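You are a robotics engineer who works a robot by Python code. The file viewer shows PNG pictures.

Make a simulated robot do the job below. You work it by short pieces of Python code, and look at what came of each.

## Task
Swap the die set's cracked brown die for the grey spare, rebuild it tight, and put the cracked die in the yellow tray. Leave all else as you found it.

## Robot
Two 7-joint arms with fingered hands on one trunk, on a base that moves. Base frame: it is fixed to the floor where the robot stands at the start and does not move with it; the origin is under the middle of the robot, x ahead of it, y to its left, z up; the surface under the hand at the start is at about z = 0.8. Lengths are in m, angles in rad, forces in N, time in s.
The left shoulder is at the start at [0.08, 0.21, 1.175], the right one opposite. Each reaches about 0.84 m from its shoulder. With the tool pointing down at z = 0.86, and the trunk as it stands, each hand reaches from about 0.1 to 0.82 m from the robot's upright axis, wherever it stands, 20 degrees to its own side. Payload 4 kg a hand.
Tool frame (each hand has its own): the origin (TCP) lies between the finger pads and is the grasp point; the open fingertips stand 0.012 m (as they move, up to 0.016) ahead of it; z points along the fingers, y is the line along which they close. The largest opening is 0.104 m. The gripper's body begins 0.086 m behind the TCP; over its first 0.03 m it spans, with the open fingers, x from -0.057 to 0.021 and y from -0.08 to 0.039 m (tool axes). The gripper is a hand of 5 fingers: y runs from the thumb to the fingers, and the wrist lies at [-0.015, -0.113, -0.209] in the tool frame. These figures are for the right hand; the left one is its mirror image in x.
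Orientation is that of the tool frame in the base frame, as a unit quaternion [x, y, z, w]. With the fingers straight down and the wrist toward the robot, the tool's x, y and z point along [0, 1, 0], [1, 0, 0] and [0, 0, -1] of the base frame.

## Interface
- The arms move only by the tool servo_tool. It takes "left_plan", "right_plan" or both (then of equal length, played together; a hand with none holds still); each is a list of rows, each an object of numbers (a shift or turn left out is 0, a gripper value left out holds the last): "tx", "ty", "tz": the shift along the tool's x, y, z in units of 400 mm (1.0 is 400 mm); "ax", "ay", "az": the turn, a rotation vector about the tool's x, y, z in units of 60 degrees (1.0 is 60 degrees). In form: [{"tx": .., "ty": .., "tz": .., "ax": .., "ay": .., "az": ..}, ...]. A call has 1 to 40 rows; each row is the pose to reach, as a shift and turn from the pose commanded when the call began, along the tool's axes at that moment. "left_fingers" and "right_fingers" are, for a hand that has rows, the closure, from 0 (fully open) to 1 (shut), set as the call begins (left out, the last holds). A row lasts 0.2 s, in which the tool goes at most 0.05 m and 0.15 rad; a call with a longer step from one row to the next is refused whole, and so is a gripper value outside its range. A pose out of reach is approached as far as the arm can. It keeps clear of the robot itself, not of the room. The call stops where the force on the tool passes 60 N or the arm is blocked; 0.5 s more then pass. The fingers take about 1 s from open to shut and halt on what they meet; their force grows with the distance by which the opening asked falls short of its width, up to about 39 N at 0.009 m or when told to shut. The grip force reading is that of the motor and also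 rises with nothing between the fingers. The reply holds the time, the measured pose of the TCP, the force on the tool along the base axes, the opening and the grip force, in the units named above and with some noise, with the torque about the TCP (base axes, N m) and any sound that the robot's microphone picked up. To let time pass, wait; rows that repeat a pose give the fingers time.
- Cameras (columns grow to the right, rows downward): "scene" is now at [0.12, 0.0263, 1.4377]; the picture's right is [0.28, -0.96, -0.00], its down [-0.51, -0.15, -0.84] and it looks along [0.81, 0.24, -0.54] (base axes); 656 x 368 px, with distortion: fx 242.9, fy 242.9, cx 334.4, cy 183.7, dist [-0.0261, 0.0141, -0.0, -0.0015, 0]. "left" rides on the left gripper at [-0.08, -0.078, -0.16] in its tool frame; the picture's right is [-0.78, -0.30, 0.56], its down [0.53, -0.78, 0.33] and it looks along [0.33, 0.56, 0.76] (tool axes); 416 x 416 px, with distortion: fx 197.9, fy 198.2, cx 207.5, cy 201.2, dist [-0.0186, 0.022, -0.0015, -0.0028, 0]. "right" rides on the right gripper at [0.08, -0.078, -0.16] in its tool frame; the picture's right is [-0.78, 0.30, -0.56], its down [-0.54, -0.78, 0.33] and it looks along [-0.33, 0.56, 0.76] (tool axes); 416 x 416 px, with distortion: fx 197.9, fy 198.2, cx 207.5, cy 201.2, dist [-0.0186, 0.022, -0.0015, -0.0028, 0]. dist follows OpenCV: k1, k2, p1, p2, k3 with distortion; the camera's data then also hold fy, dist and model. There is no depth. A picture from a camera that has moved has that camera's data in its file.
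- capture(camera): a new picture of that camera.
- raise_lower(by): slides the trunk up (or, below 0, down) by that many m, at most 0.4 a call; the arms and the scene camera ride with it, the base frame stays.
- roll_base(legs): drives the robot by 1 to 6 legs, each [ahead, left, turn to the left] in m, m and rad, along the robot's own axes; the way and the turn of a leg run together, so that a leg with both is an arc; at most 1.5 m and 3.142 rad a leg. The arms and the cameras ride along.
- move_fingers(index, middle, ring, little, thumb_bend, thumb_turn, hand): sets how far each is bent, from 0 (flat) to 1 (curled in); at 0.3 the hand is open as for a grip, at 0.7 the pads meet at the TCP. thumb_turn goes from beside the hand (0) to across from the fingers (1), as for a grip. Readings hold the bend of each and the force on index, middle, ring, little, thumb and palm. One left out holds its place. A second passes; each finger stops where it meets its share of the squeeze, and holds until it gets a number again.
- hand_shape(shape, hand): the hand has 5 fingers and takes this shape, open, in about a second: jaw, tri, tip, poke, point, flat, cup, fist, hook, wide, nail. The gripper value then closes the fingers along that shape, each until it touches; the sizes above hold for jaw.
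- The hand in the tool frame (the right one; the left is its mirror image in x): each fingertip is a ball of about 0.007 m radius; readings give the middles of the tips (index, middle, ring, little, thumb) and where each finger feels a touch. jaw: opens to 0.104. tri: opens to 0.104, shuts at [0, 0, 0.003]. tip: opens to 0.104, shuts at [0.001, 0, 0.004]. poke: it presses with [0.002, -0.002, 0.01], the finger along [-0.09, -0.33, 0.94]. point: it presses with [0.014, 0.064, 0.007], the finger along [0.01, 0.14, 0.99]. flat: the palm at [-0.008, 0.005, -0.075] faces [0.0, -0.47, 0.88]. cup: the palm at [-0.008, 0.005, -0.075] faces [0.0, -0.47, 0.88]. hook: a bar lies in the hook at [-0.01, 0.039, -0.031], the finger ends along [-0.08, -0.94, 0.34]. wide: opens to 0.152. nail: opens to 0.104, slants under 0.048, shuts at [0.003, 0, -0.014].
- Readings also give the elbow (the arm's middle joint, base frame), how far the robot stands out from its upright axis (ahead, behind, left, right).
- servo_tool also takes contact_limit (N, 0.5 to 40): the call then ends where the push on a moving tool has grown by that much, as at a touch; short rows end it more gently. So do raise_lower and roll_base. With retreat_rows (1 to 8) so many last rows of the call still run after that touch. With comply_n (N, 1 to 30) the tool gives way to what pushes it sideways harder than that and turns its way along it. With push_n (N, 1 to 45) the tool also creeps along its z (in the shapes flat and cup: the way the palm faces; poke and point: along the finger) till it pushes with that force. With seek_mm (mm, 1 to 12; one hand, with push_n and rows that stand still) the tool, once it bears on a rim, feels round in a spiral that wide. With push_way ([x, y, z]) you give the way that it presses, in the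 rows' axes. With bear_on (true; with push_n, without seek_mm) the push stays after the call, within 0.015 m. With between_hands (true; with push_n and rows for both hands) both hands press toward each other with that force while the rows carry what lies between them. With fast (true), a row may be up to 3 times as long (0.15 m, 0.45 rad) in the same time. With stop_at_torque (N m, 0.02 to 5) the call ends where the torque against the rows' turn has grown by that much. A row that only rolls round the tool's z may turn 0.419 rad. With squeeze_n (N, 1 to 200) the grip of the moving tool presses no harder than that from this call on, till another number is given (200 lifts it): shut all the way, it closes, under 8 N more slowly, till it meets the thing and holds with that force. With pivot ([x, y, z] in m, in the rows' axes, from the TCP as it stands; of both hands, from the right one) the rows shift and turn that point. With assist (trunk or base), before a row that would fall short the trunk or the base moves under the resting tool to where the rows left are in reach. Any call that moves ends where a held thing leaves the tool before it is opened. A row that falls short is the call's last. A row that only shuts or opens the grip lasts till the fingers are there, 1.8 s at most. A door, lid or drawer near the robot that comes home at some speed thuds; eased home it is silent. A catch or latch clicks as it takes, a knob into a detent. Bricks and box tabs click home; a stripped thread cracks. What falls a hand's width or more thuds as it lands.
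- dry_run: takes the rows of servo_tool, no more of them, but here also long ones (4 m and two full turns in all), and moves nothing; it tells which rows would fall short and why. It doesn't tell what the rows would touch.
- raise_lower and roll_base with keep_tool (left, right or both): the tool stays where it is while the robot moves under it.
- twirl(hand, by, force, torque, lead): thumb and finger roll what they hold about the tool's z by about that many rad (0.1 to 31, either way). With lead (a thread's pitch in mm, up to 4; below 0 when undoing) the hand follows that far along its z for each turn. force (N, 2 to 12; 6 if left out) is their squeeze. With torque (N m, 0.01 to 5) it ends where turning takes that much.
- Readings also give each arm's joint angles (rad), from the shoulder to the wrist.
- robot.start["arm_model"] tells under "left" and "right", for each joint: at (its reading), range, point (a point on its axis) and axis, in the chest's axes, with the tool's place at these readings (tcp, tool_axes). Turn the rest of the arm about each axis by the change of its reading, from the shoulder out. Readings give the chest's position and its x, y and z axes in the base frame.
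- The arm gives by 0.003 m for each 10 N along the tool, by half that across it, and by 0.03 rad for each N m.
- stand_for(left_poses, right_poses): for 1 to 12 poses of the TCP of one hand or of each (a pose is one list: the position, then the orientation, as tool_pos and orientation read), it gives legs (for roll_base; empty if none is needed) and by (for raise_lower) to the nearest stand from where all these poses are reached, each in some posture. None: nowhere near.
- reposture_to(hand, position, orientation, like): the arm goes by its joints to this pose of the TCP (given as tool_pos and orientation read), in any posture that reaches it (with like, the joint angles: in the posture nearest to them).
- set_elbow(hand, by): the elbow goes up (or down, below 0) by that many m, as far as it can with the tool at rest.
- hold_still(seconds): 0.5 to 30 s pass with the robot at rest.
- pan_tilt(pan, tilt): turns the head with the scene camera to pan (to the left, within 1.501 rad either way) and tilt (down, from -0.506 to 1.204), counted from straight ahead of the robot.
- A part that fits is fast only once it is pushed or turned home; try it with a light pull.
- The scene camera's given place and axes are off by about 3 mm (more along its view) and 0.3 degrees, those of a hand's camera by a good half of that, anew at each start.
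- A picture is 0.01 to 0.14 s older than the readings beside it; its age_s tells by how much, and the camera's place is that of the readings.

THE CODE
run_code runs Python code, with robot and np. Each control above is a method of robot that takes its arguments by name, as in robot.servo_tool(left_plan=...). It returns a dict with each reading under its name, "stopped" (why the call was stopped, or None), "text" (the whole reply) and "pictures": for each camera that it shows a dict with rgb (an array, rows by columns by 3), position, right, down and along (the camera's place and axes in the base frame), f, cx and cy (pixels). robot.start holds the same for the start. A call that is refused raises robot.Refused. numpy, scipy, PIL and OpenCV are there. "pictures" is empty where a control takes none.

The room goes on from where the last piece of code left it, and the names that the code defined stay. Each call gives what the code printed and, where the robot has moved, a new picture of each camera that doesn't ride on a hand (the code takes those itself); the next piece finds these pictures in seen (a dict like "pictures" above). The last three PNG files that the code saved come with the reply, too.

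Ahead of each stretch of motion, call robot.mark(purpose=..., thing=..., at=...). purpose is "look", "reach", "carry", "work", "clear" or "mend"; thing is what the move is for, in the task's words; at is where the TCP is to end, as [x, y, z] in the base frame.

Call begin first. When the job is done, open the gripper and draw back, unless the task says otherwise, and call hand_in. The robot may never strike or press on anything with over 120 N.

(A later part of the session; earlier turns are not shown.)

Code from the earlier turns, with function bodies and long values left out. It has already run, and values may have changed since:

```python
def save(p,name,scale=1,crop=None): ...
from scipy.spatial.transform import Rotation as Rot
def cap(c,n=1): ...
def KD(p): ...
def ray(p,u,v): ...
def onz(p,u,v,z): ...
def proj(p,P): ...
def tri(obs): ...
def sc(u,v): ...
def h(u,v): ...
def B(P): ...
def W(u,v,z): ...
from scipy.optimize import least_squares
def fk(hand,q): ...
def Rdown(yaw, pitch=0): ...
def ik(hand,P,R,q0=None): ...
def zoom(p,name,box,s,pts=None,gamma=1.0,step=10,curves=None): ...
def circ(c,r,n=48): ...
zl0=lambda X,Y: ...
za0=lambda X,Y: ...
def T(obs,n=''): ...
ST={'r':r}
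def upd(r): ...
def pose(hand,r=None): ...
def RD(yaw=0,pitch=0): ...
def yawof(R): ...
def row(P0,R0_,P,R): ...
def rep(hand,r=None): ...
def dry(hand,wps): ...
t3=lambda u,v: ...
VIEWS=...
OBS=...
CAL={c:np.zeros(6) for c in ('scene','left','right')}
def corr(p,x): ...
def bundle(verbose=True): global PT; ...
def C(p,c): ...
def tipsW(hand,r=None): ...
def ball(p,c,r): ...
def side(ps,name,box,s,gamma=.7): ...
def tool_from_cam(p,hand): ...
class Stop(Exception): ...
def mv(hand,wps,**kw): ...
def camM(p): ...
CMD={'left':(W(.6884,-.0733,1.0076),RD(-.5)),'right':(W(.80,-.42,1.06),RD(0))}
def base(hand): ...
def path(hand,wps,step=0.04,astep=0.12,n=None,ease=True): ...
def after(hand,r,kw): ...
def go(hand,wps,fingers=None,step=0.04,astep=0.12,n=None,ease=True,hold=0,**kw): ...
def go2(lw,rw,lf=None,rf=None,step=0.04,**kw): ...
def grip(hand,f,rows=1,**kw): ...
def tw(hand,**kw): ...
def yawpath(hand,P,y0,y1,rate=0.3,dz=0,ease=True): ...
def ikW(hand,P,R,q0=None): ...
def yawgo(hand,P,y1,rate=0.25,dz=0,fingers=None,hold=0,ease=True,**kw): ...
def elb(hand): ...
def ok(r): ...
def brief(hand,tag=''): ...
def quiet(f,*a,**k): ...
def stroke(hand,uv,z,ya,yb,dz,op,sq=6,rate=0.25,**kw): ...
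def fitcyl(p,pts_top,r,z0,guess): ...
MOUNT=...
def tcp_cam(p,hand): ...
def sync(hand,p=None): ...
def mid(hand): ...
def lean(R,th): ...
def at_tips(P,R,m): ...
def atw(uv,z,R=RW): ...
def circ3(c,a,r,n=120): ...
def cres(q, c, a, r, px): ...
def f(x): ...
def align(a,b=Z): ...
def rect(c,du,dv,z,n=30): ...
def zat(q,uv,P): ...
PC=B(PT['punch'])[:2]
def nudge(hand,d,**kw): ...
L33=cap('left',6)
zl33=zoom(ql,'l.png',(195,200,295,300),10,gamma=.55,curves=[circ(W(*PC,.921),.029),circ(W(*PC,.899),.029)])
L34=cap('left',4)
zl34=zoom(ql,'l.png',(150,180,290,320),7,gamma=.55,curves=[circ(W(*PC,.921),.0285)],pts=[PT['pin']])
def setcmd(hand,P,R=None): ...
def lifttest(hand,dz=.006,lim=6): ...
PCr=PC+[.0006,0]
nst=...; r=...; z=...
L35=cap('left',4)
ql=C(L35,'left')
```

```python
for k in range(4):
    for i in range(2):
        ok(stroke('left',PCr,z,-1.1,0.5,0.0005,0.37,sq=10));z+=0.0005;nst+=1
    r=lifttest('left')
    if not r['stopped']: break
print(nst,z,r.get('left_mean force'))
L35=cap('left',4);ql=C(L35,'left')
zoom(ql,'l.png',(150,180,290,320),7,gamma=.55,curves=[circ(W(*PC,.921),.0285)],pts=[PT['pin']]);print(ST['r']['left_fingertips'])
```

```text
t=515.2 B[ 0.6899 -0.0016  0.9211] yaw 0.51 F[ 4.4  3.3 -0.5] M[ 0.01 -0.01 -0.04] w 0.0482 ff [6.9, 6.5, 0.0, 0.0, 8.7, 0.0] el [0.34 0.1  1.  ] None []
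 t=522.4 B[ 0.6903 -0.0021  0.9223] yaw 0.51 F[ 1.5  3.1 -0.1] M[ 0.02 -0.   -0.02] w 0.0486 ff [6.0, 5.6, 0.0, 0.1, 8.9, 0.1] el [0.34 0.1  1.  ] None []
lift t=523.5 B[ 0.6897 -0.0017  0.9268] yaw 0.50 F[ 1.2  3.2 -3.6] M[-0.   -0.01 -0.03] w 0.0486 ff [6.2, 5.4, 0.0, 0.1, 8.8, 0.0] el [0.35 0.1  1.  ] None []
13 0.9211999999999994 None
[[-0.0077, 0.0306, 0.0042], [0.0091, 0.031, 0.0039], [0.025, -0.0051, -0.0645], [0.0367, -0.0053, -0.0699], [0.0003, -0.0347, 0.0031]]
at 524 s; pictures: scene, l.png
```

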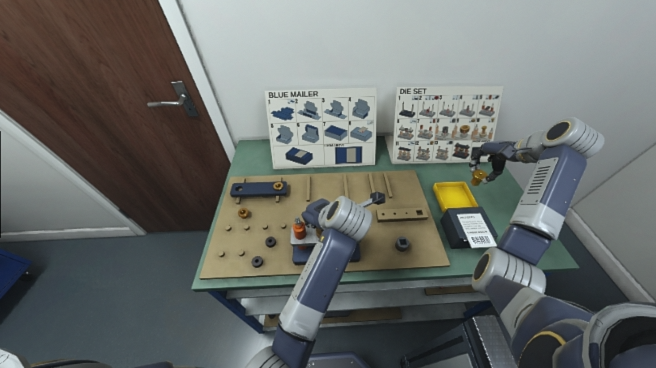

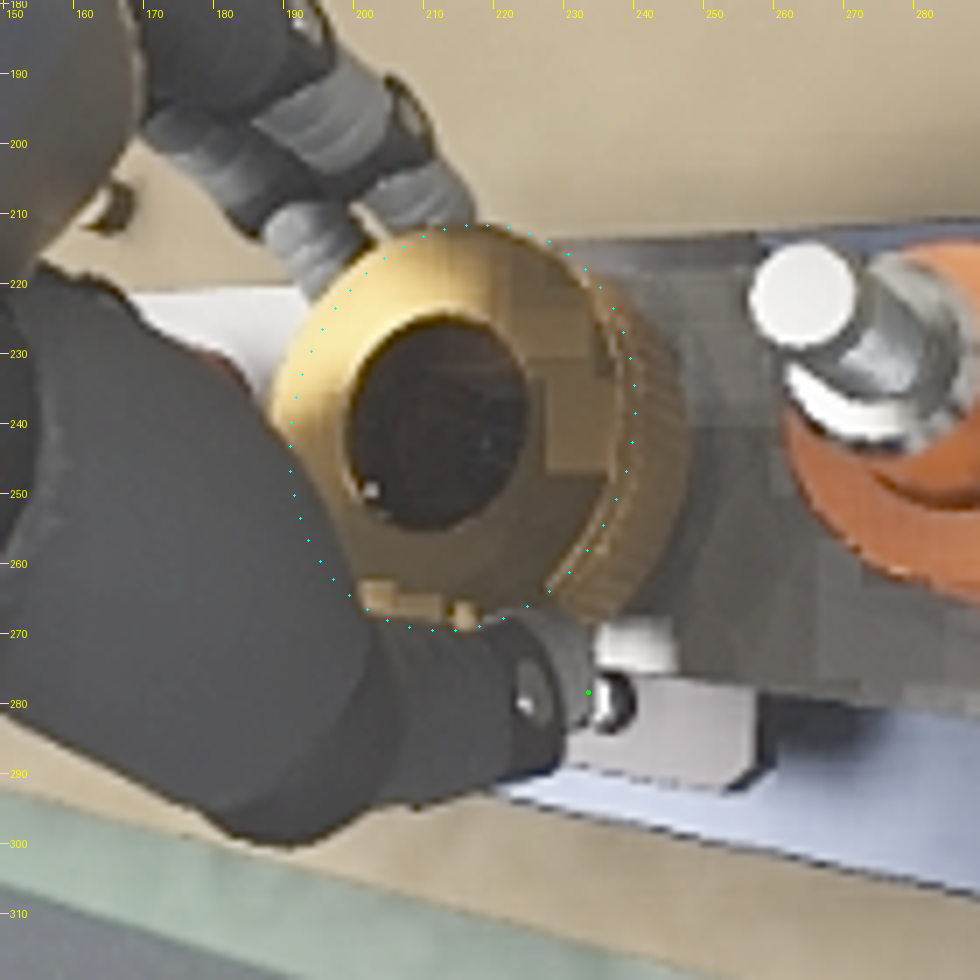

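```python
RG=np.array([.726,.287])
robot.mark(purpose='carry',thing='die ring to the board',at=W(*RG,.829).tolist())
r=ok(go('left',[(W(PCr[0],PCr[1]+.0008,.955),RD(.5))],step=.006,ease=False,contact_limit=6))
L36=cap('left',4);ql=C(L36,'left');zl36=zoom(ql,'a.png',(150,180,290,320),7,gamma=.55)
wp=[(W(.69,.0,1.01),RD(.35)),(W(.70,.10,1.035),RD(.15)),(W(.722,.26,.96),RD(0)),(W(*RG,.848),RD(0))]
t=robot.dry_run(left_plan=path('left',wp,step=.035))['text'];print(t);assert t.startswith('every')
mv('left',wp,step=.035,hold=1);elb('left')
L37=cap('left',4);ql=C(L37,'left');zl37=zoom(ql,'l.png',(140,150,340,350),5,gamma=.55,curves=[circ(W(*RG,.812),.0285)],pts=[PT[k] for k in PT])
S9=cap('scene',8);zs9=zoom(C(S9,'scene'),'b.png',(280,195,420,275),9,gamma=.7)
```

```text
t=525.1 left B[ 0.6888 -0.0035  0.9552] yaw 0.499 zax [ 0.002  0.003 -1.   ] F[ 0.7  0.4 -1. ] M[-0.01  0.01  0.07] w 0.0486 g 10.1 ff [5.7, 4.5, 0.0, 0.1, 9.6, 0.1] stop=None
   > left joints allow a turn about the tool's z of: [4.363, -2.269]
every row is in reach
left fingertips at the last pose, as now bent (base frame): [[0.673, 0.441, 0.844], [0.669, 0.457, 0.844], [0.631, 0.465, 0.913], [0.627, 0.476, 0.918], [0.607, 0.432, 0.845]]
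t=529.0 left B[0.7231 0.2827 0.8485] yaw 0.007 zax [ 0.004 -0.002 -1.   ] F[ 0.1 -0.6 -2.2] M[0.01 0.01 0.  ] w 0.0482 g 9.7 ff [5.5, 4.4, 0.0, 0.1, 9.4, 0.0] stop=None
   > left joints allow a turn about the tool's z of: [2.967, -3.316]
elbow [0.3445 0.1731 0.9818] [-0.501, 0.211, 0.918, 1.644, 0.106, -1.178, -0.452]
at 529 s; pictures: scene, a.png, l.png, b.png
```

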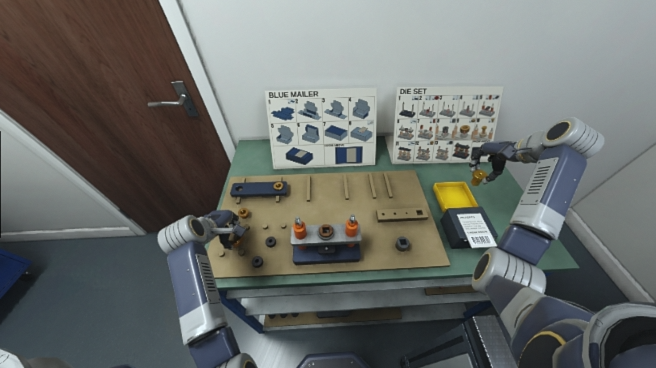

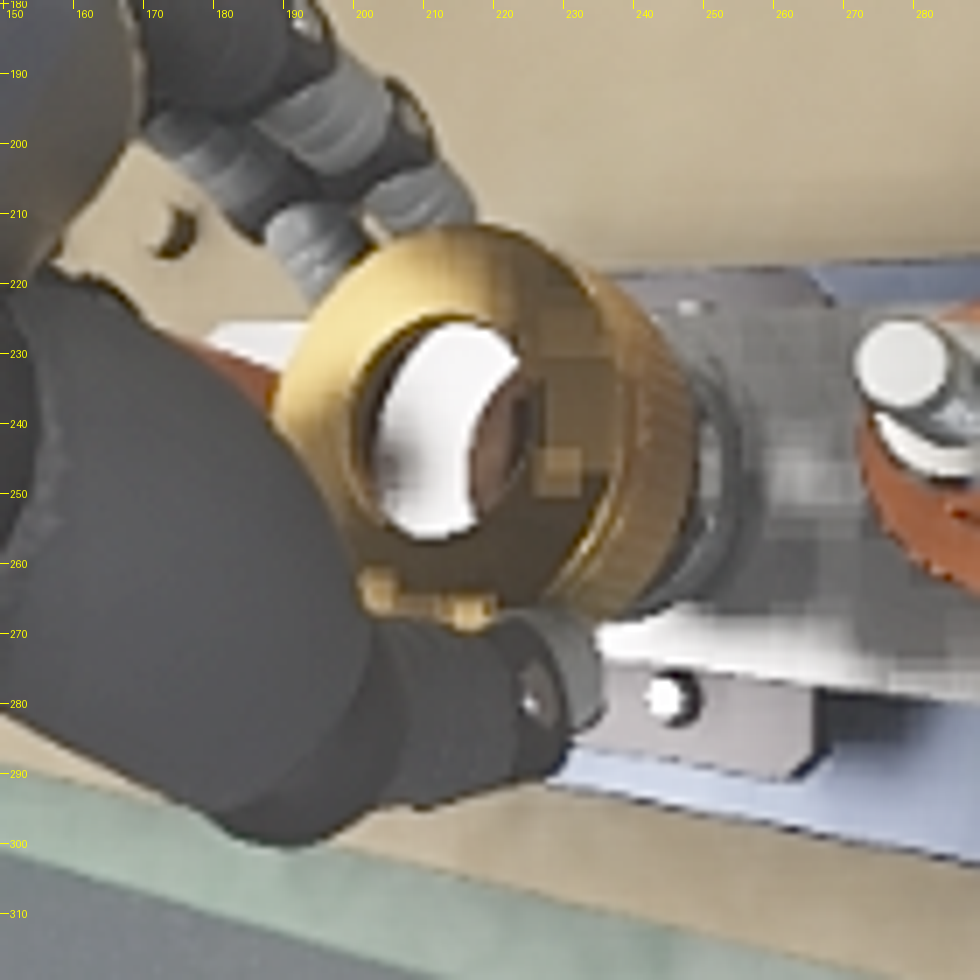

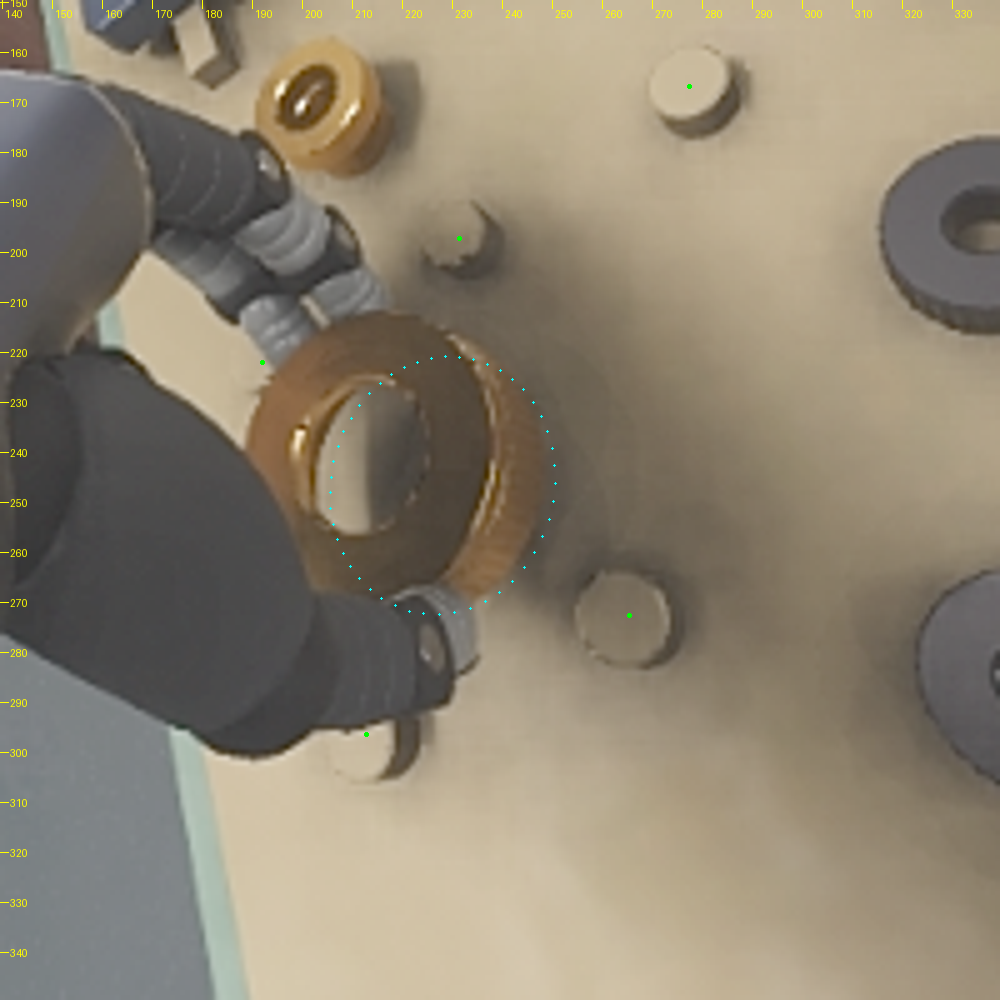

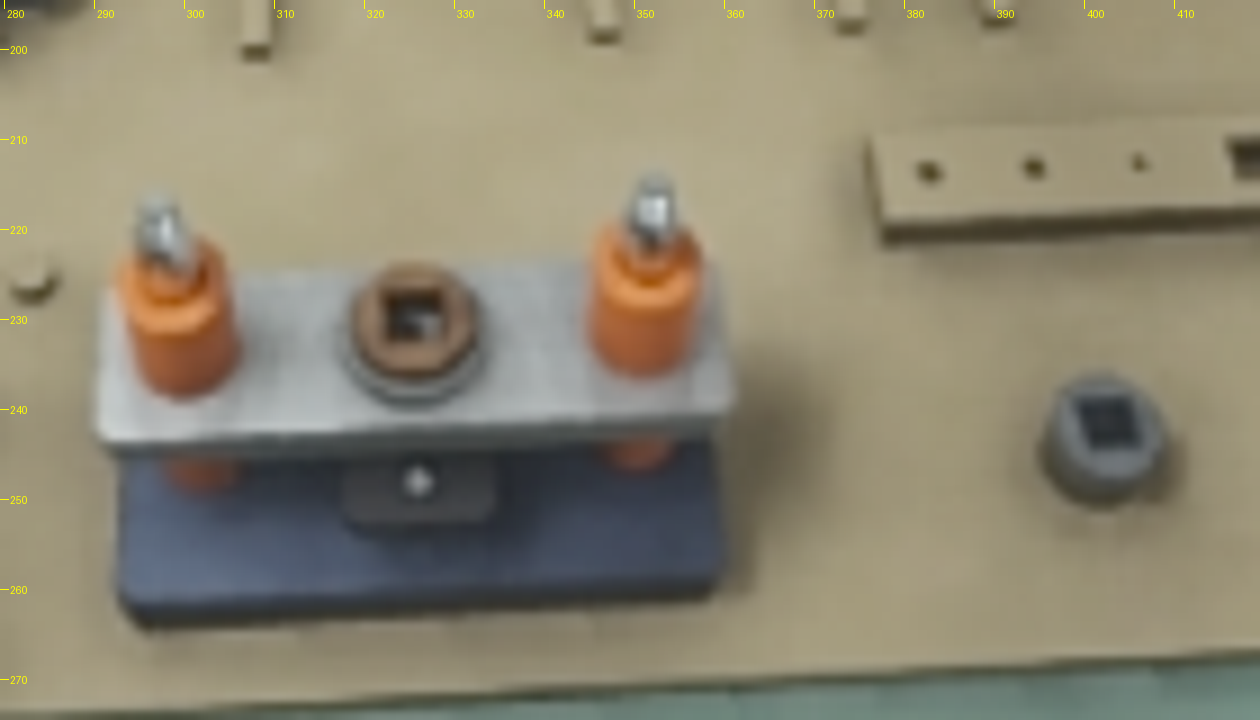

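```python
ok(quiet(nudge,'left',(.003,.002,-.012),step=.006,ease=False));brief('left')
r=quiet(nudge,'left',(0,0,-.012),step=.002,ease=False,contact_limit=4);brief('left')
L38=cap('left',2);print(B(tcp_cam(L38,'left')[0]));RING_PUT=(pose('left')[0]+tcp_cam(L38,'left')[0])/2
assert r['stopped']
setcmd('left',RING_PUT,RD(0))
robot.mark(purpose='clear',thing='die ring on the board',at=(RING_PUT+[0,0,.06]).tolist())
ok(quiet(grip,'left',.37,squeeze_n=10));brief('left')
robot.mark(purpose='reach',thing='cracked die',at=W(*PC,.92).tolist())
wp=[(RING_PUT+[0,0,.05],RD(0)),(W(.72,.22,.99),RD(-.15)),(W(.695,.06,1.03),RD(-.35)),(W(*PC,.975),RD(-.45))]
t=robot.dry_run(left_plan=path('left',wp))['text'];print(t);assert t.startswith('every')
mv('left',wp,hold=2);elb('left')
L39=cap('left',6);ql=C(L39,'left');print(B(tcp_cam(L39,'left')[0]))
zl39=zoom(ql,'l.png',(200,210,280,290),13,gamma=.55,curves=[circ(W(*PC,.917),.019)],pts=[PT[k] for k in PT],step=5);save(L39,'a.png',2)
```

```text
t=530.0 B[0.7277 0.2864 0.8359] yaw 0.01 F[-0.2  0.7 -1.4] M[0.   0.   0.01] w 0.0482 ff [5.5, 4.5, 0.0, 0.0, 9.4, 0.0] el [0.35 0.17 0.98] None []
 t=531.6 B[0.7275 0.2881 0.8312] yaw 0.01 F[-0.3  0.5 -1.2] M[-0.02 -0.03 -0.03] w 0.0482 ff [5.6, 4.3, 0.1, 0.0, 9.6, 0.0] el [0.35 0.17 0.98] stopped in row 5 (left hand): the force on the tool changed by as much as was asked; the commanded pose now lies on the row's line, as far along as the tool got []
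[0.7263 0.2876 0.8311]
 t=533.1 B[0.7278 0.2872 0.8312] yaw 0.01 F[ 0.2 -0.   0.8] M[ 0.02  0.03 -0.01] w 0.0656 ff [0.1, 0.0, 0.1, 0.0, 0.1, 0.0] el [0.35 0.17 0.98] None []
every row is in reach
left fingertips at the last pose, as now bent (base frame): [[0.71, 0.136, 0.971], [0.714, 0.153, 0.971], [0.672, 0.179, 1.032], [0.673, 0.19, 1.038], [0.633, 0.162, 0.972]]
t=536.6 left B[ 0.6861 -0.0018  0.9723] yaw -0.448 zax [ 0.008 -0.003 -1.   ] F[ 0.1 -0.7  0.2] M[-0.02  0.    0.01] w 0.0656 g 0.1 ff [0.0, 0.0, 0.0, 0.1, 0.0, 0.0] stop=None
   > left joints allow a turn about the tool's z of: [3.491, -3.316]
elbow [0.3613 0.1231 0.9937] [-0.922, 0.41, 0.532, 1.847, -0.155, -1.541, -0.133]
[ 0.6861 -0.0025  0.9744]
at 537 s; pictures: scene, l.png, a.png
```

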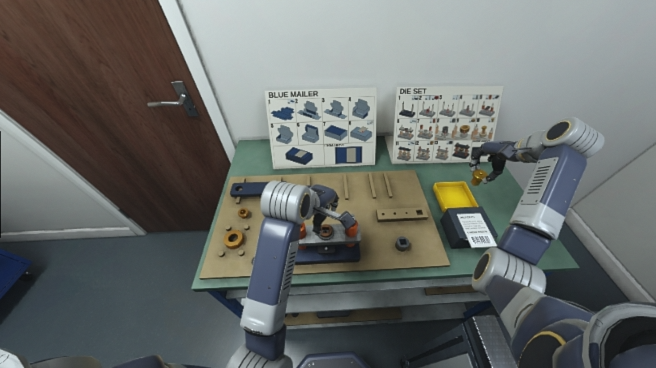

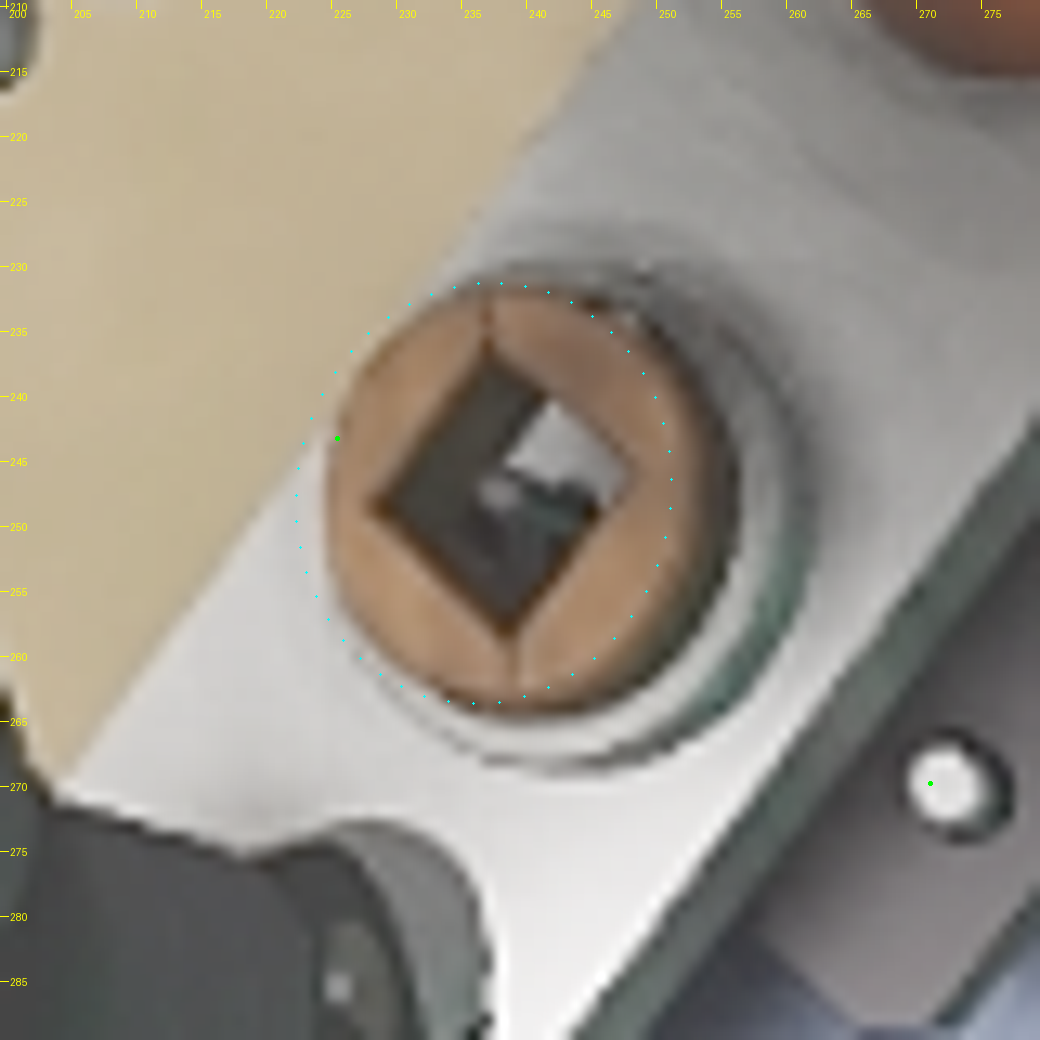

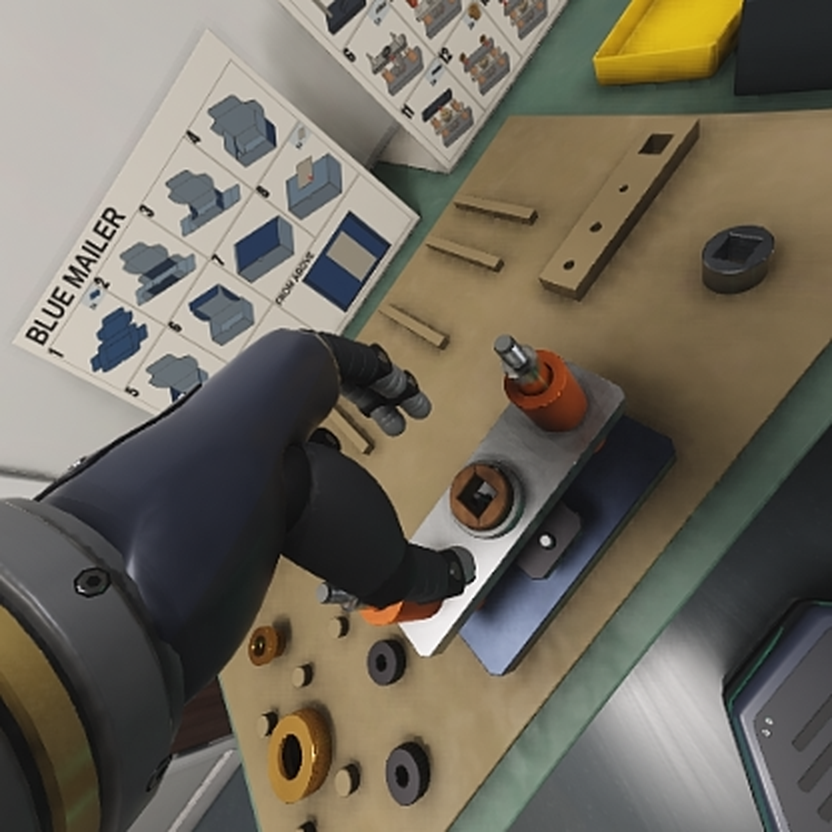

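```python
zl39b=zoom(ql,'a.png',(235,100,395,220),8,gamma=.55,pts=[PT[k] for k in PT])
def loc(p,hand,obs,prior=None,sig=.001):
    q=C(p,hand);Pc,Rc=tcp_cam(p,hand)
    pr=(Pc+pose(hand)[0])/2 if prior is None else prior
    def f(d):
        qq=dict(q);qq['position']=q['position']+d
        return np.r_[np.concatenate([(proj(qq,PT[k])[0]-uv)/.3 for k,uv in obs.items()]),(Pc+d-pr)/sig]
    s=least_squares(f,np.zeros(3),x_scale=1e-3);q['position']=q['position']+s.x
    print('loc',B(Pc+s.x),'shift',B(s.x),'res px',(s.fun[:-3]*.3).round(1))
    return q,Pc+s.x,Rc
def fitc(q,px,z=None,r=None,g=None):
    px=np.array(px);c0=np.mean([onz(q,*p,z or g[2]) for p in px],0)
    def f(x):
        c=np.array([x[0],x[1],z if z else x[2]]);rr=r if r else x[2]
        return np.array([np.linalg.norm(onz(q,*p,c[2])-c)-rr for p in px])*1000
    s=least_squares(f,[c0[0],c0[1],0.02 if z else g[2]] if not(z and r) else [c0[0],c0[1],0],x_scale=1e-3)
    c=np.array([s.x[0],s.x[1],z if z else s.x[2]]);rr=r if r else s.x[2]
    print('circle',B(c),round(rr,4),'rms mm',np.sqrt((s.fun**2).mean()).round(2));return c,rr
```

```text
at 537 s; pictures: a.png
```

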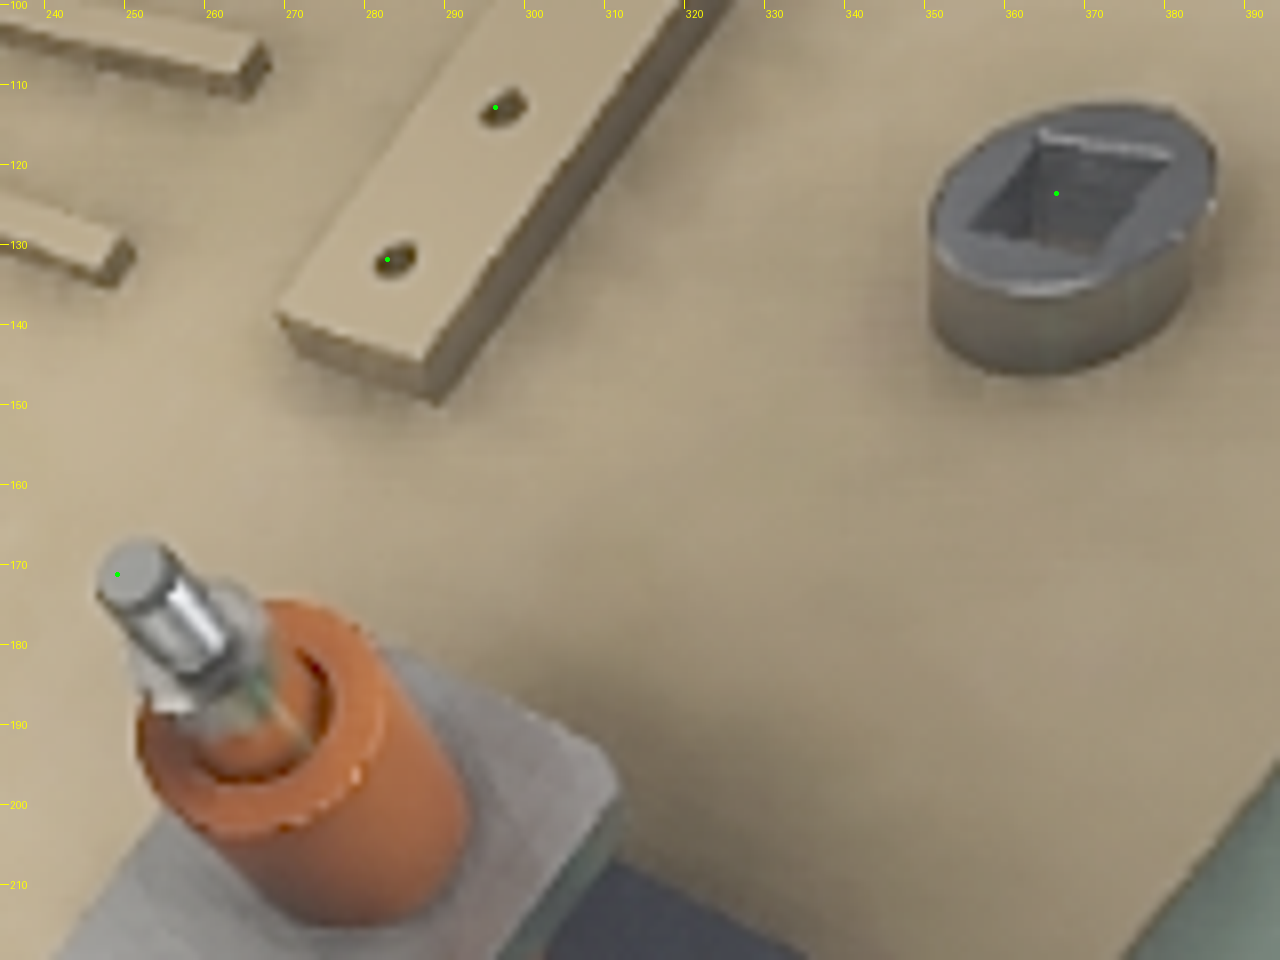

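```python
def addview(name,p,c,obs):
    VIEWS[name]=(p,c,1)
    for k,uv in obs.items(): OBS.setdefault(k,{})[name]=uv
z34b=lambda X,Y:(X/6+160-.5,Y/6+90-.5)
addview('L39',L39,'left',dict(postR=zl39b(134,572),h1=zl39b(395,260),h2=zl39b(503,108),pin=zl39(947,788),p2=h(345,780),p6=h(338,626),p5=h(301,675),BR=h(510,115),sheetBR=h(421,218),die=zl39(505,492),spare=zl39b(1070,192)))
addview('L34',L34,'left',dict(postR=z34b(178,208),h1=z34b(393,216),h2=z34b(429,103),pin=zl34(778,511),FR=h(742,28),p6=h(318,753)))
addview('L37',L37,'left',dict(p5=zl37(689,82),p2=zl37(622,615)))
addview('L33',L33,'left',dict(pin=zl33(843,728),postR=h(527,371),h1=h(574,281),h2=h(600,245),p2=h(368,772),p6=h(357,627),p5=h(321,674),p4=h(288,719),BR=h(514,132)))
addview('S9',S9,'scene',dict(pin=zs9(418,482),h1=zs9(929,171),h2=zs9(1034,167),die=zs9(414,315),spare=zs9(1108,421)))
import inspect
_b=bundle
def bundle(verbose=True):
    global PT,PV
    names=list(OBS);vs=list(VIEWS);cs=list(CAL)
    X0=np.array([tri([(VIEWS[v][0],*uv) for v,uv in OBS[n].items()])[0] for n in names])
    def unpack(x):
        cal={c:x[6*i:6*i+6] for i,c in enumerate(cs)};od=x[18:21];pv=x[21:21+6*len(vs)].reshape(-1,6);X=x[21+6*len(vs):].reshape(-1,3);return cal,od,pv,X
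    def f(x,show=False):
        cal,od,pv,X=unpack(x);res=[]
        for i,v in enumerate(vs):
            p,c,g=VIEWS[v];q=corr(p,cal[c]+pv[i])
            idx=[j for j,n in enumerate(names) if v in OBS[n]]
            if not idx: continue
            XX=X[idx]
            if g==0: XX=XX@Rot.from_rotvec([0,0,od[2]]).as_matrix().T+[od[0],od[1],0]
            e=proj(q,XX)-np.array([OBS[names[j]][v] for j in idx]);res.append(e.ravel()/0.3)
            if show: print(v,'rms',np.sqrt((e**2).mean()).round(2),(pv[i]*1000).round(1),[(names[j],ee.round(1)) for j,ee in zip(idx,e) if np.abs(ee).max()>0.9])
        for c in cs:
            k=1 if c=='scene' else .55
            res.append(cal[c]/(k*np.array([.003,.003,.005,.0052,.0052,.0052])))
        res.append(od/[.002,.002,.002]);res.append((pv/np.array([.0008]*3+[.0012]*3)).ravel())
        return np.concatenate(res)
    s=least_squares(f,np.r_[np.zeros(21+6*len(vs)),X0.ravel()],loss='soft_l1',f_scale=2,x_scale=1e-3)
    cal,od,pv,X=unpack(s.x);CAL.update(cal);PT=dict(zip(names,X));PV=dict(zip(vs,pv))
    if verbose:
        f(s.x,True);print(cal,od)
        for n in names: print(n,B(PT[n]))
bundle()
def CV(n): p,c,g=VIEWS[n];return corr(p,CAL[c]+PV[n])
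```

```text
S0 rms 0.19 [ 0.2 -0.1  0.3  0.5  0.5  0.1] []
S1 rms 0.26 [ 0.1 -0.1  0.   0.2  0.1  0.2] []
S2 rms 2.32 [-0.2  0.1 -0.3 -0.1 -0.7 -0.3] [('p4', array([-5.8, -2.1])), ('p5', array([-5.8, -0.2])), ('p6', array([-9.3,  0.4]))]
L0 rms 2.9 [-0.8  0.3 -2.3 -0.  -1.6  0.2] [('p4', array([-7.7,  0.1])), ('p5', array([-5. , -0.1])), ('p6', array([-9. ,  4.2]))]
L2 rms 4.07 [ 0.7  2.8  1.6  0.2 -0.1  1.4] [('p4', array([0.8, 4.5])), ('p5', array([7.9, 7.5])), ('p6', array([-0.6,  9.4]))]
L3 rms 0.33 [ 0.3 -0.1 -0.4 -1.6 -0.3  0.7] [('sheetBR', array([-0.2, -1.1]))]
R0 rms 0.42 [-0.4  0.1  0.6 -1.1 -0.6  0.4] []
R2 rms 0.23 [ 0.2  0.4 -0.3 -0.6  0.4 -0. ] []
R3 rms 0.19 [-0.2  0.1  0.1  0.6 -0.1 -0.4] []
L9 rms 0.27 [ 0.8 -0.5 -0.4  0.3  1.   0.6] [('sheetBR', array([1., 0.]))]
L5 rms 0.19 [ 0.3  0.3  0.1 -0.7 -0.1 -0.2] []
L29 rms 0.99 [ 0.   1.  -0.3 -0.8  0.1  0.2] [('p6', array([ 4.1, -0.8]))]
R29 rms 0.11 [ 0.  -0.7 -0.3  0.2  0.  -0.1] []
S8 rms 0.12 [-0.  0. -0. -0. -0. -0.] []
L20 rms 0.33 [ 1.1 -0.   0.5  0.9 -0.4 -0.6] []
L22 rms 0.08 [-0.1 -0.6 -0.4  0.3  0.2 -0.3] []
L39 rms 0.25 [-0.6  0.2  1.3  1.5 -0.3 -1.6] []
L34 rms 1.74 [-1.7 -0.3  0.3  1.2  0.5  2.5] [('p6', array([-4.4, -4. ]))]
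L37 rms 0.46 [-0.6 -1.  -1.2 -0.2  0.2 -0.8] []
L33 rms 0.99 [-0.1 -0.5  1.1 -0.6  1.2 -2.1] [('postR', array([-1.1, -0.7])), ('p4', array([ 0.1, -2.3])), ('p5', array([2.9, 0.1])), ('p6', array([1., 0.]))]
S9 rms 0.08 [ 0.1  0.2 -0.  -0.4  0.3  0.2] []
{'scene': array([ 0.0024,  0.0014, -0.0045,  0.0023,  0.0045,  0.0031]), 'left': array([-0.0013,  0.001 ,  0.0024,  0.0044,  0.0029, -0.0017]), 'right': array([-0.0022,  0.0002,  0.0005, -0.0068, -0.0014, -0.0007])} [ 0.0015 -0.001   0.0011]
postL [0.6896 0.0705 0.9846]
postR [ 0.688  -0.0739  0.9846]
pin [ 0.6547 -0.0016  0.8704]
h1 [ 0.7872 -0.1984  0.8318]
h2 [ 0.7865 -0.2383  0.8324]
h3 [ 0.7856 -0.2782  0.833 ]
sq [ 0.785  -0.3236  0.8327]
BR [ 1.0042 -0.375   0.8113]
FL [0.613  0.3684 0.8079]
FR [ 0.6063 -0.3714  0.8104]
p1 [0.6818 0.3183 0.821 ]
p2 [0.6827 0.2591 0.8178]
p3 [0.7719 0.3188 0.8201]
p4 [0.7483 0.2593 0.8693]
p5 [0.7356 0.1988 0.8788]
p6 [0.7422 0.1587 0.8681]
sheetBR [ 1.0521 -0.2209  0.8032]
sheet2BL [ 1.0528 -0.293   0.8044]
spare [ 0.676  -0.2374  0.8399]
punch [ 0.689  -0.0018  0.9425]
die [ 0.6874 -0.0029  0.9172]
at 537 s; pictures: none, as the robot has not moved
```

```python
for v in ('L39','L33','L34'):
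    old={k:OBS[k].pop(v) for k in ('p4','p5','p6') if v in OBS[k]}
    for k,uv in old.items(): OBS['p%d'%(int(k[1])-1)][v]=uv
bundle()
q=CV('L39')
dtop=[zl39(*p) for p in [(326,480),(345,390),(410,315),(510,286),(620,320),(680,400),(695,480),(670,600),(600,680),(500,706),(400,675),(340,580)]]
cd,rd=fitc(q,dtop,z=.917)
sqc=[zl39(*p) for p in [(487,340),(638,465),(508,642),(365,508)]]
def sqfit(q,px,z):
    P=np.array([B(onz(q,*p,z))[:2] for p in px]);c=P.mean(0);d=P-c
    ang=np.angle(np.sum((d[:,0]+1j*d[:,1])**4*np.exp(-1j*np.pi)))/4
    print('square',c,'side',np.linalg.norm(d,axis=1).mean()*2**.5,'yaw',round(ang,3));return c,ang
sqfit(q,sqc,.917)
sqfit(q,[zl39b(*p) for p in [(1040,130),(1175,155),(1103,256),(965,232)]],.840)
fitc(q,[zl39b(*p) for p in [(928,220),(960,160),(1040,115),(1120,101),(1190,120),(1218,170),(1190,230),(1120,278),(1040,296),(960,278)]],z=.840)
zoom(q,'l.png',(200,210,280,290),13,gamma=.55,step=5,curves=[circ(cd,rd),circ(cd-[0,0,.010],rd),circ(cd-[0,0,.010],.023),circ(cd-[0,0,.019],.023)]);
```

```text
S0 rms 0.19 [ 0.1 -0.1  0.1  0.4  0.4  0.3] []
S1 rms 0.26 [-0.1 -0.2 -0.   0.4 -0.3  0. ] []
S2 rms 0.23 [ 0.1  0.2  0.  -0.1 -0.3 -0.3] []
L0 rms 0.27 [-0.  -0.1 -0.8  0.5 -0.4 -0.3] []
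L2 rms 0.2 [ 0.2  0.4  0.4 -0.   0.1  0.5] []
L3 rms 0.33 [ 0.4  0.   0.2 -0.3  0.1  0.9] [('sheetBR', array([-0.2, -1. ]))]
R0 rms 0.41 [-0.8  0.2  0.5 -0.9 -0.8  0.3] []
R2 rms 0.22 [ 0.3  0.5 -0.3 -0.7  0.5 -0.1] []
R3 rms 0.2 [-0.3 -0.1  0.1  0.7 -0.2 -0.2] []
L9 rms 0.28 [ 0.7 -0.5 -0.   0.5  1.1  0.7] [('sheetBR', array([1., 0.]))]
L5 rms 0.17 [ 0.2  0.3  0.2 -0.4  0.  -0.2] []
L29 rms 0.13 [-0.2  0.4 -0.3 -0.5  0.   0.7] []
R29 rms 0.12 [ 0.3 -0.5 -0.2  0.1  0.1 -0. ] []
S8 rms 0.11 [-0.1  0.  -0.  -0.1 -0.1 -0. ] []
L20 rms 0.32 [ 1.1 -0.1  0.5  1.  -0.3 -0.7] []
L22 rms 0.1 [-0.4 -0.5 -0.4  0.4  0.  -0.3] []
L39 rms 0.17 [-0.9  0.2  0.6  1.1 -0.9 -1.1] []
L34 rms 0.15 [-1.7 -0.  -0.7  0.   0.   0.4] []
L37 rms 0.22 [ 0.6  0.6  0.9 -0.3  0.2  0.2] []
L33 rms 0.32 [-0.8 -0.6 -0.3 -1.4  0.3 -1.1] []
S9 rms 0.08 [ 0.2  0.2 -0.1 -0.4  0.4  0.1] []
{'scene': array([ 0.0027,  0.0017, -0.003 ,  0.0028,  0.0041,  0.003 ]), 'left': array([-0.001 ,  0.0004,  0.0016,  0.003 ,  0.0011, -0.0015]), 'right': array([-0.0019,  0.0004,  0.0003, -0.006 , -0.0025, -0.0005])} [ 0.0008 -0.0007  0.0013]
postL [0.6893 0.07   0.9855]
postR [ 0.6878 -0.0741  0.9853]
pin [ 0.6544 -0.0016  0.8715]
h1 [ 0.7871 -0.198   0.8327]
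h2 [ 0.7864 -0.2378  0.8333]
h3 [ 0.7855 -0.2778  0.8336]
sq [ 0.785  -0.3231  0.8334]
BR [ 1.004  -0.3741  0.8122]
FL [0.6134 0.3671 0.8093]
FR [ 0.6066 -0.3709  0.8115]
p1 [0.682  0.3178 0.8217]
p2 [0.6815 0.258  0.8215]
p3 [0.7734 0.3183 0.8194]
p4 [0.7719 0.2576 0.8208]
p5 [0.7713 0.1968 0.8203]
p6 [0.7703 0.1372 0.8221]
sheetBR [ 1.0516 -0.2203  0.8042]
sheet2BL [ 1.0522 -0.2923  0.8055]
spare [ 0.676  -0.2371  0.8409]
punch [ 0.6887 -0.0019  0.9435]
die [ 0.6862 -0.003   0.9201]
circle [ 0.6882 -0.0024  0.917 ] 0.019 rms mm 0.34
square [ 0.6886 -0.0023] side 0.019492745026805206 yaw -0.001
square [ 0.6764 -0.2375] side 0.020423919382050133 yaw 0.006
circle [ 0.6762 -0.2365  0.84  ] 0.019 rms mm 0.14
at 537 s; pictures: l.png
```

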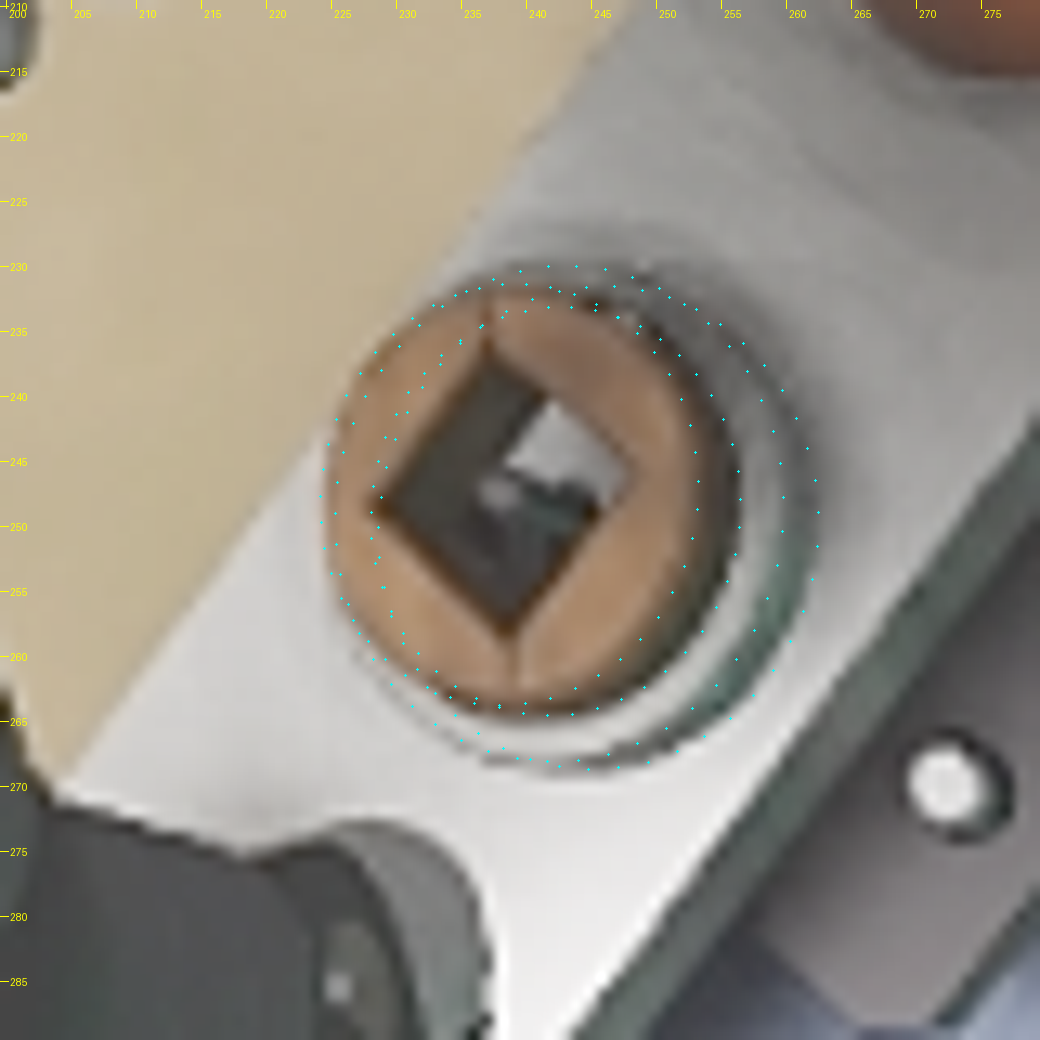

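```python
def true_tcp(q,hand):
    # tool pose from a corrected camera pose
    t,M=MOUNT[hand];x=CAL[hand];M2=M@Rot.from_rotvec(x[3:]).as_matrix();t2=t+M@x[:3]
    R=camM(q)@M2.T;return q['position']-R@t2,R
Pq,Rq=true_tcp(CV('L39'),'left');print(B(Pq),B(CMD['left'][0]))
setcmd('left',Pq)
PD=np.array([.6884,-.0023]);RDI=RD(-.45)
mv('left',[(W(*PD,.9185),RDI)],step=.016,fingers=.48,hold=1,squeeze_n=10)
L40=cap('left',4);ql=C(L40,'left');zl40=zoom(ql,'a.png',(170,190,290,310),8,gamma=.55,curves=[circ(W(*PD,.917),.019)],pts=[PT['pin']]);print(B(tcp_cam(L40,'left')[0]))
```

```text
[ 0.6871 -0.0019  0.9746] [ 0.6889 -0.0024  0.975 ]
t=538.0 left B[ 0.6892 -0.0031  0.9198] yaw -0.445 zax [ 0.008 -0.003 -1.   ] F[1.2 0.  0.6] M[-0.03 -0.01  0.01] w 0.0533 g 0.1 ff [0.0, 0.0, 0.0, 0.1, 0.1, 0.1] stop=None
   > left joints allow a turn about the tool's z of: [3.316, -3.142]
[ 0.6886 -0.002   0.9191]
at 538 s; pictures: scene, a.png
```

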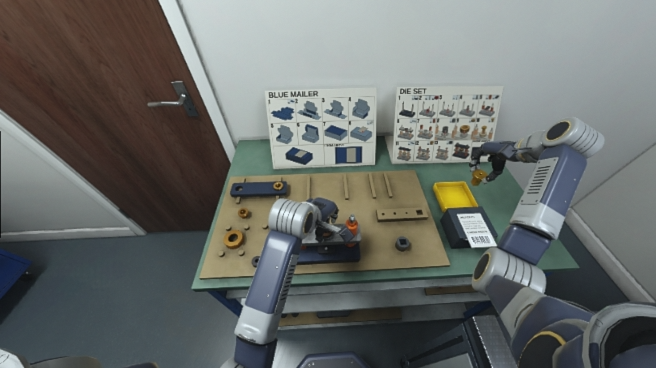

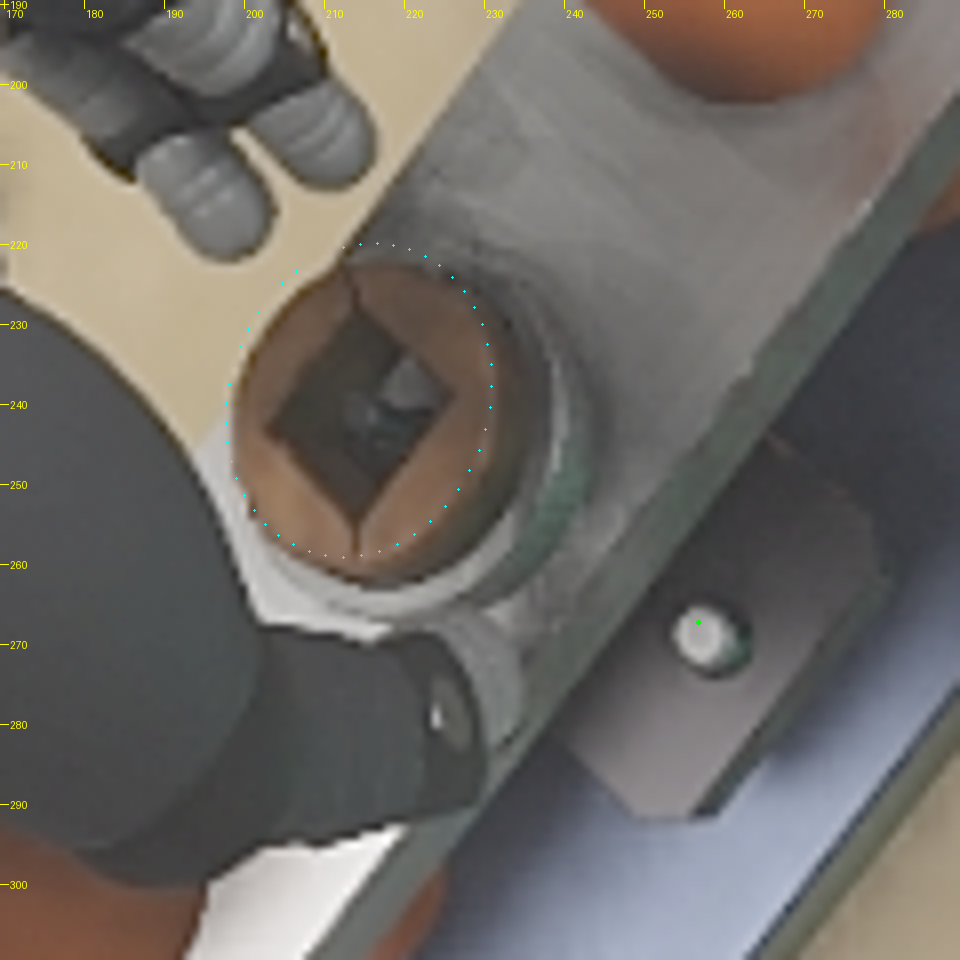

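```python
ok(quiet(nudge,'left',(-.0011,.0008,-.0016),n=1))
ok(grip('left',1.0,squeeze_n=10));print(ST['r']['left_fingertips'],ST['r'].get('left_touch'))
L41=cap('left',4);DIE_CMD=CMD['left'];print(B(tcp_cam(L41,'left')[0]))
robot.mark(purpose='carry',thing='cracked die out of the set',at=W(.655,-.178,.84).tolist())
r=nudge('left',(0,0,.042),step=.005,ease=False,contact_limit=6)
L42=cap('left',4);ql=C(L42,'left');zl42=zoom(ql,'l.png',(170,190,290,310),8,gamma=.55,pts=[PT['pin']]);print(ST['r']['left_fingertips'])
zl41=zoom(C(L41,'left'),'a.png',(170,190,290,310),8,gamma=.55,curves=[circ(W(*PD,.917),.019)],pts=[PT['pin']])
```

```text
t=539.8 left B[ 0.6895 -0.0025  0.9181] yaw -0.445 zax [ 0.009 -0.005 -1.   ] F[1.9 1.  2.4] M[-0.03 -0.04  0.01] w 0.0329 g 10.2 ff [4.6, 3.8, 0.0, 0.1, 6.0, 0.0] stop=None
   > left joints allow a turn about the tool's z of: [3.316, -3.142]
[[-0.0093, 0.0228, 0.0037], [0.0089, 0.0229, 0.0037], [0.0252, -0.0073, -0.0556], [0.0361, -0.008, -0.0631], [0.0005, -0.0261, 0.0027]] [[-0.008, 0.0185, 0.0057], [0.005, 0.0211, 0.0105], None, None, [0.0, -0.0208, 0.0034]]
[ 0.6896 -0.003   0.917 ]
t=540.9 left B[ 0.6894 -0.0034  0.9189] yaw -0.448 zax [ 0.008 -0.003 -1.   ] F[-2.2 -0.2 -1. ] M[ 0.01 -0.04  0.02] w 0.0322 g 9.7 ff [4.7, 4.8, 0.0, 0.0, 9.4, 0.1] stop=stopped in row 3 (left hand): the force on the tool changed by as much as was asked; the commanded pose now lies on the row's line, as far along as the tool got
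   > left joints allow a turn about the tool's z of: [3.316, -3.142]
   > stopped in row 3 (left hand): the force on the tool changed by as much as was asked; the commanded pose now lies on the row's line, as far along as the tool got
[[-0.0087, 0.0208, 0.0043], [0.0087, 0.0204, 0.003], [0.0243, -0.006, -0.0643], [0.0355, -0.0063, -0.0691], [0.0005, -0.0261, 0.0027]]
at 541 s; pictures: scene, l.png, a.png
```

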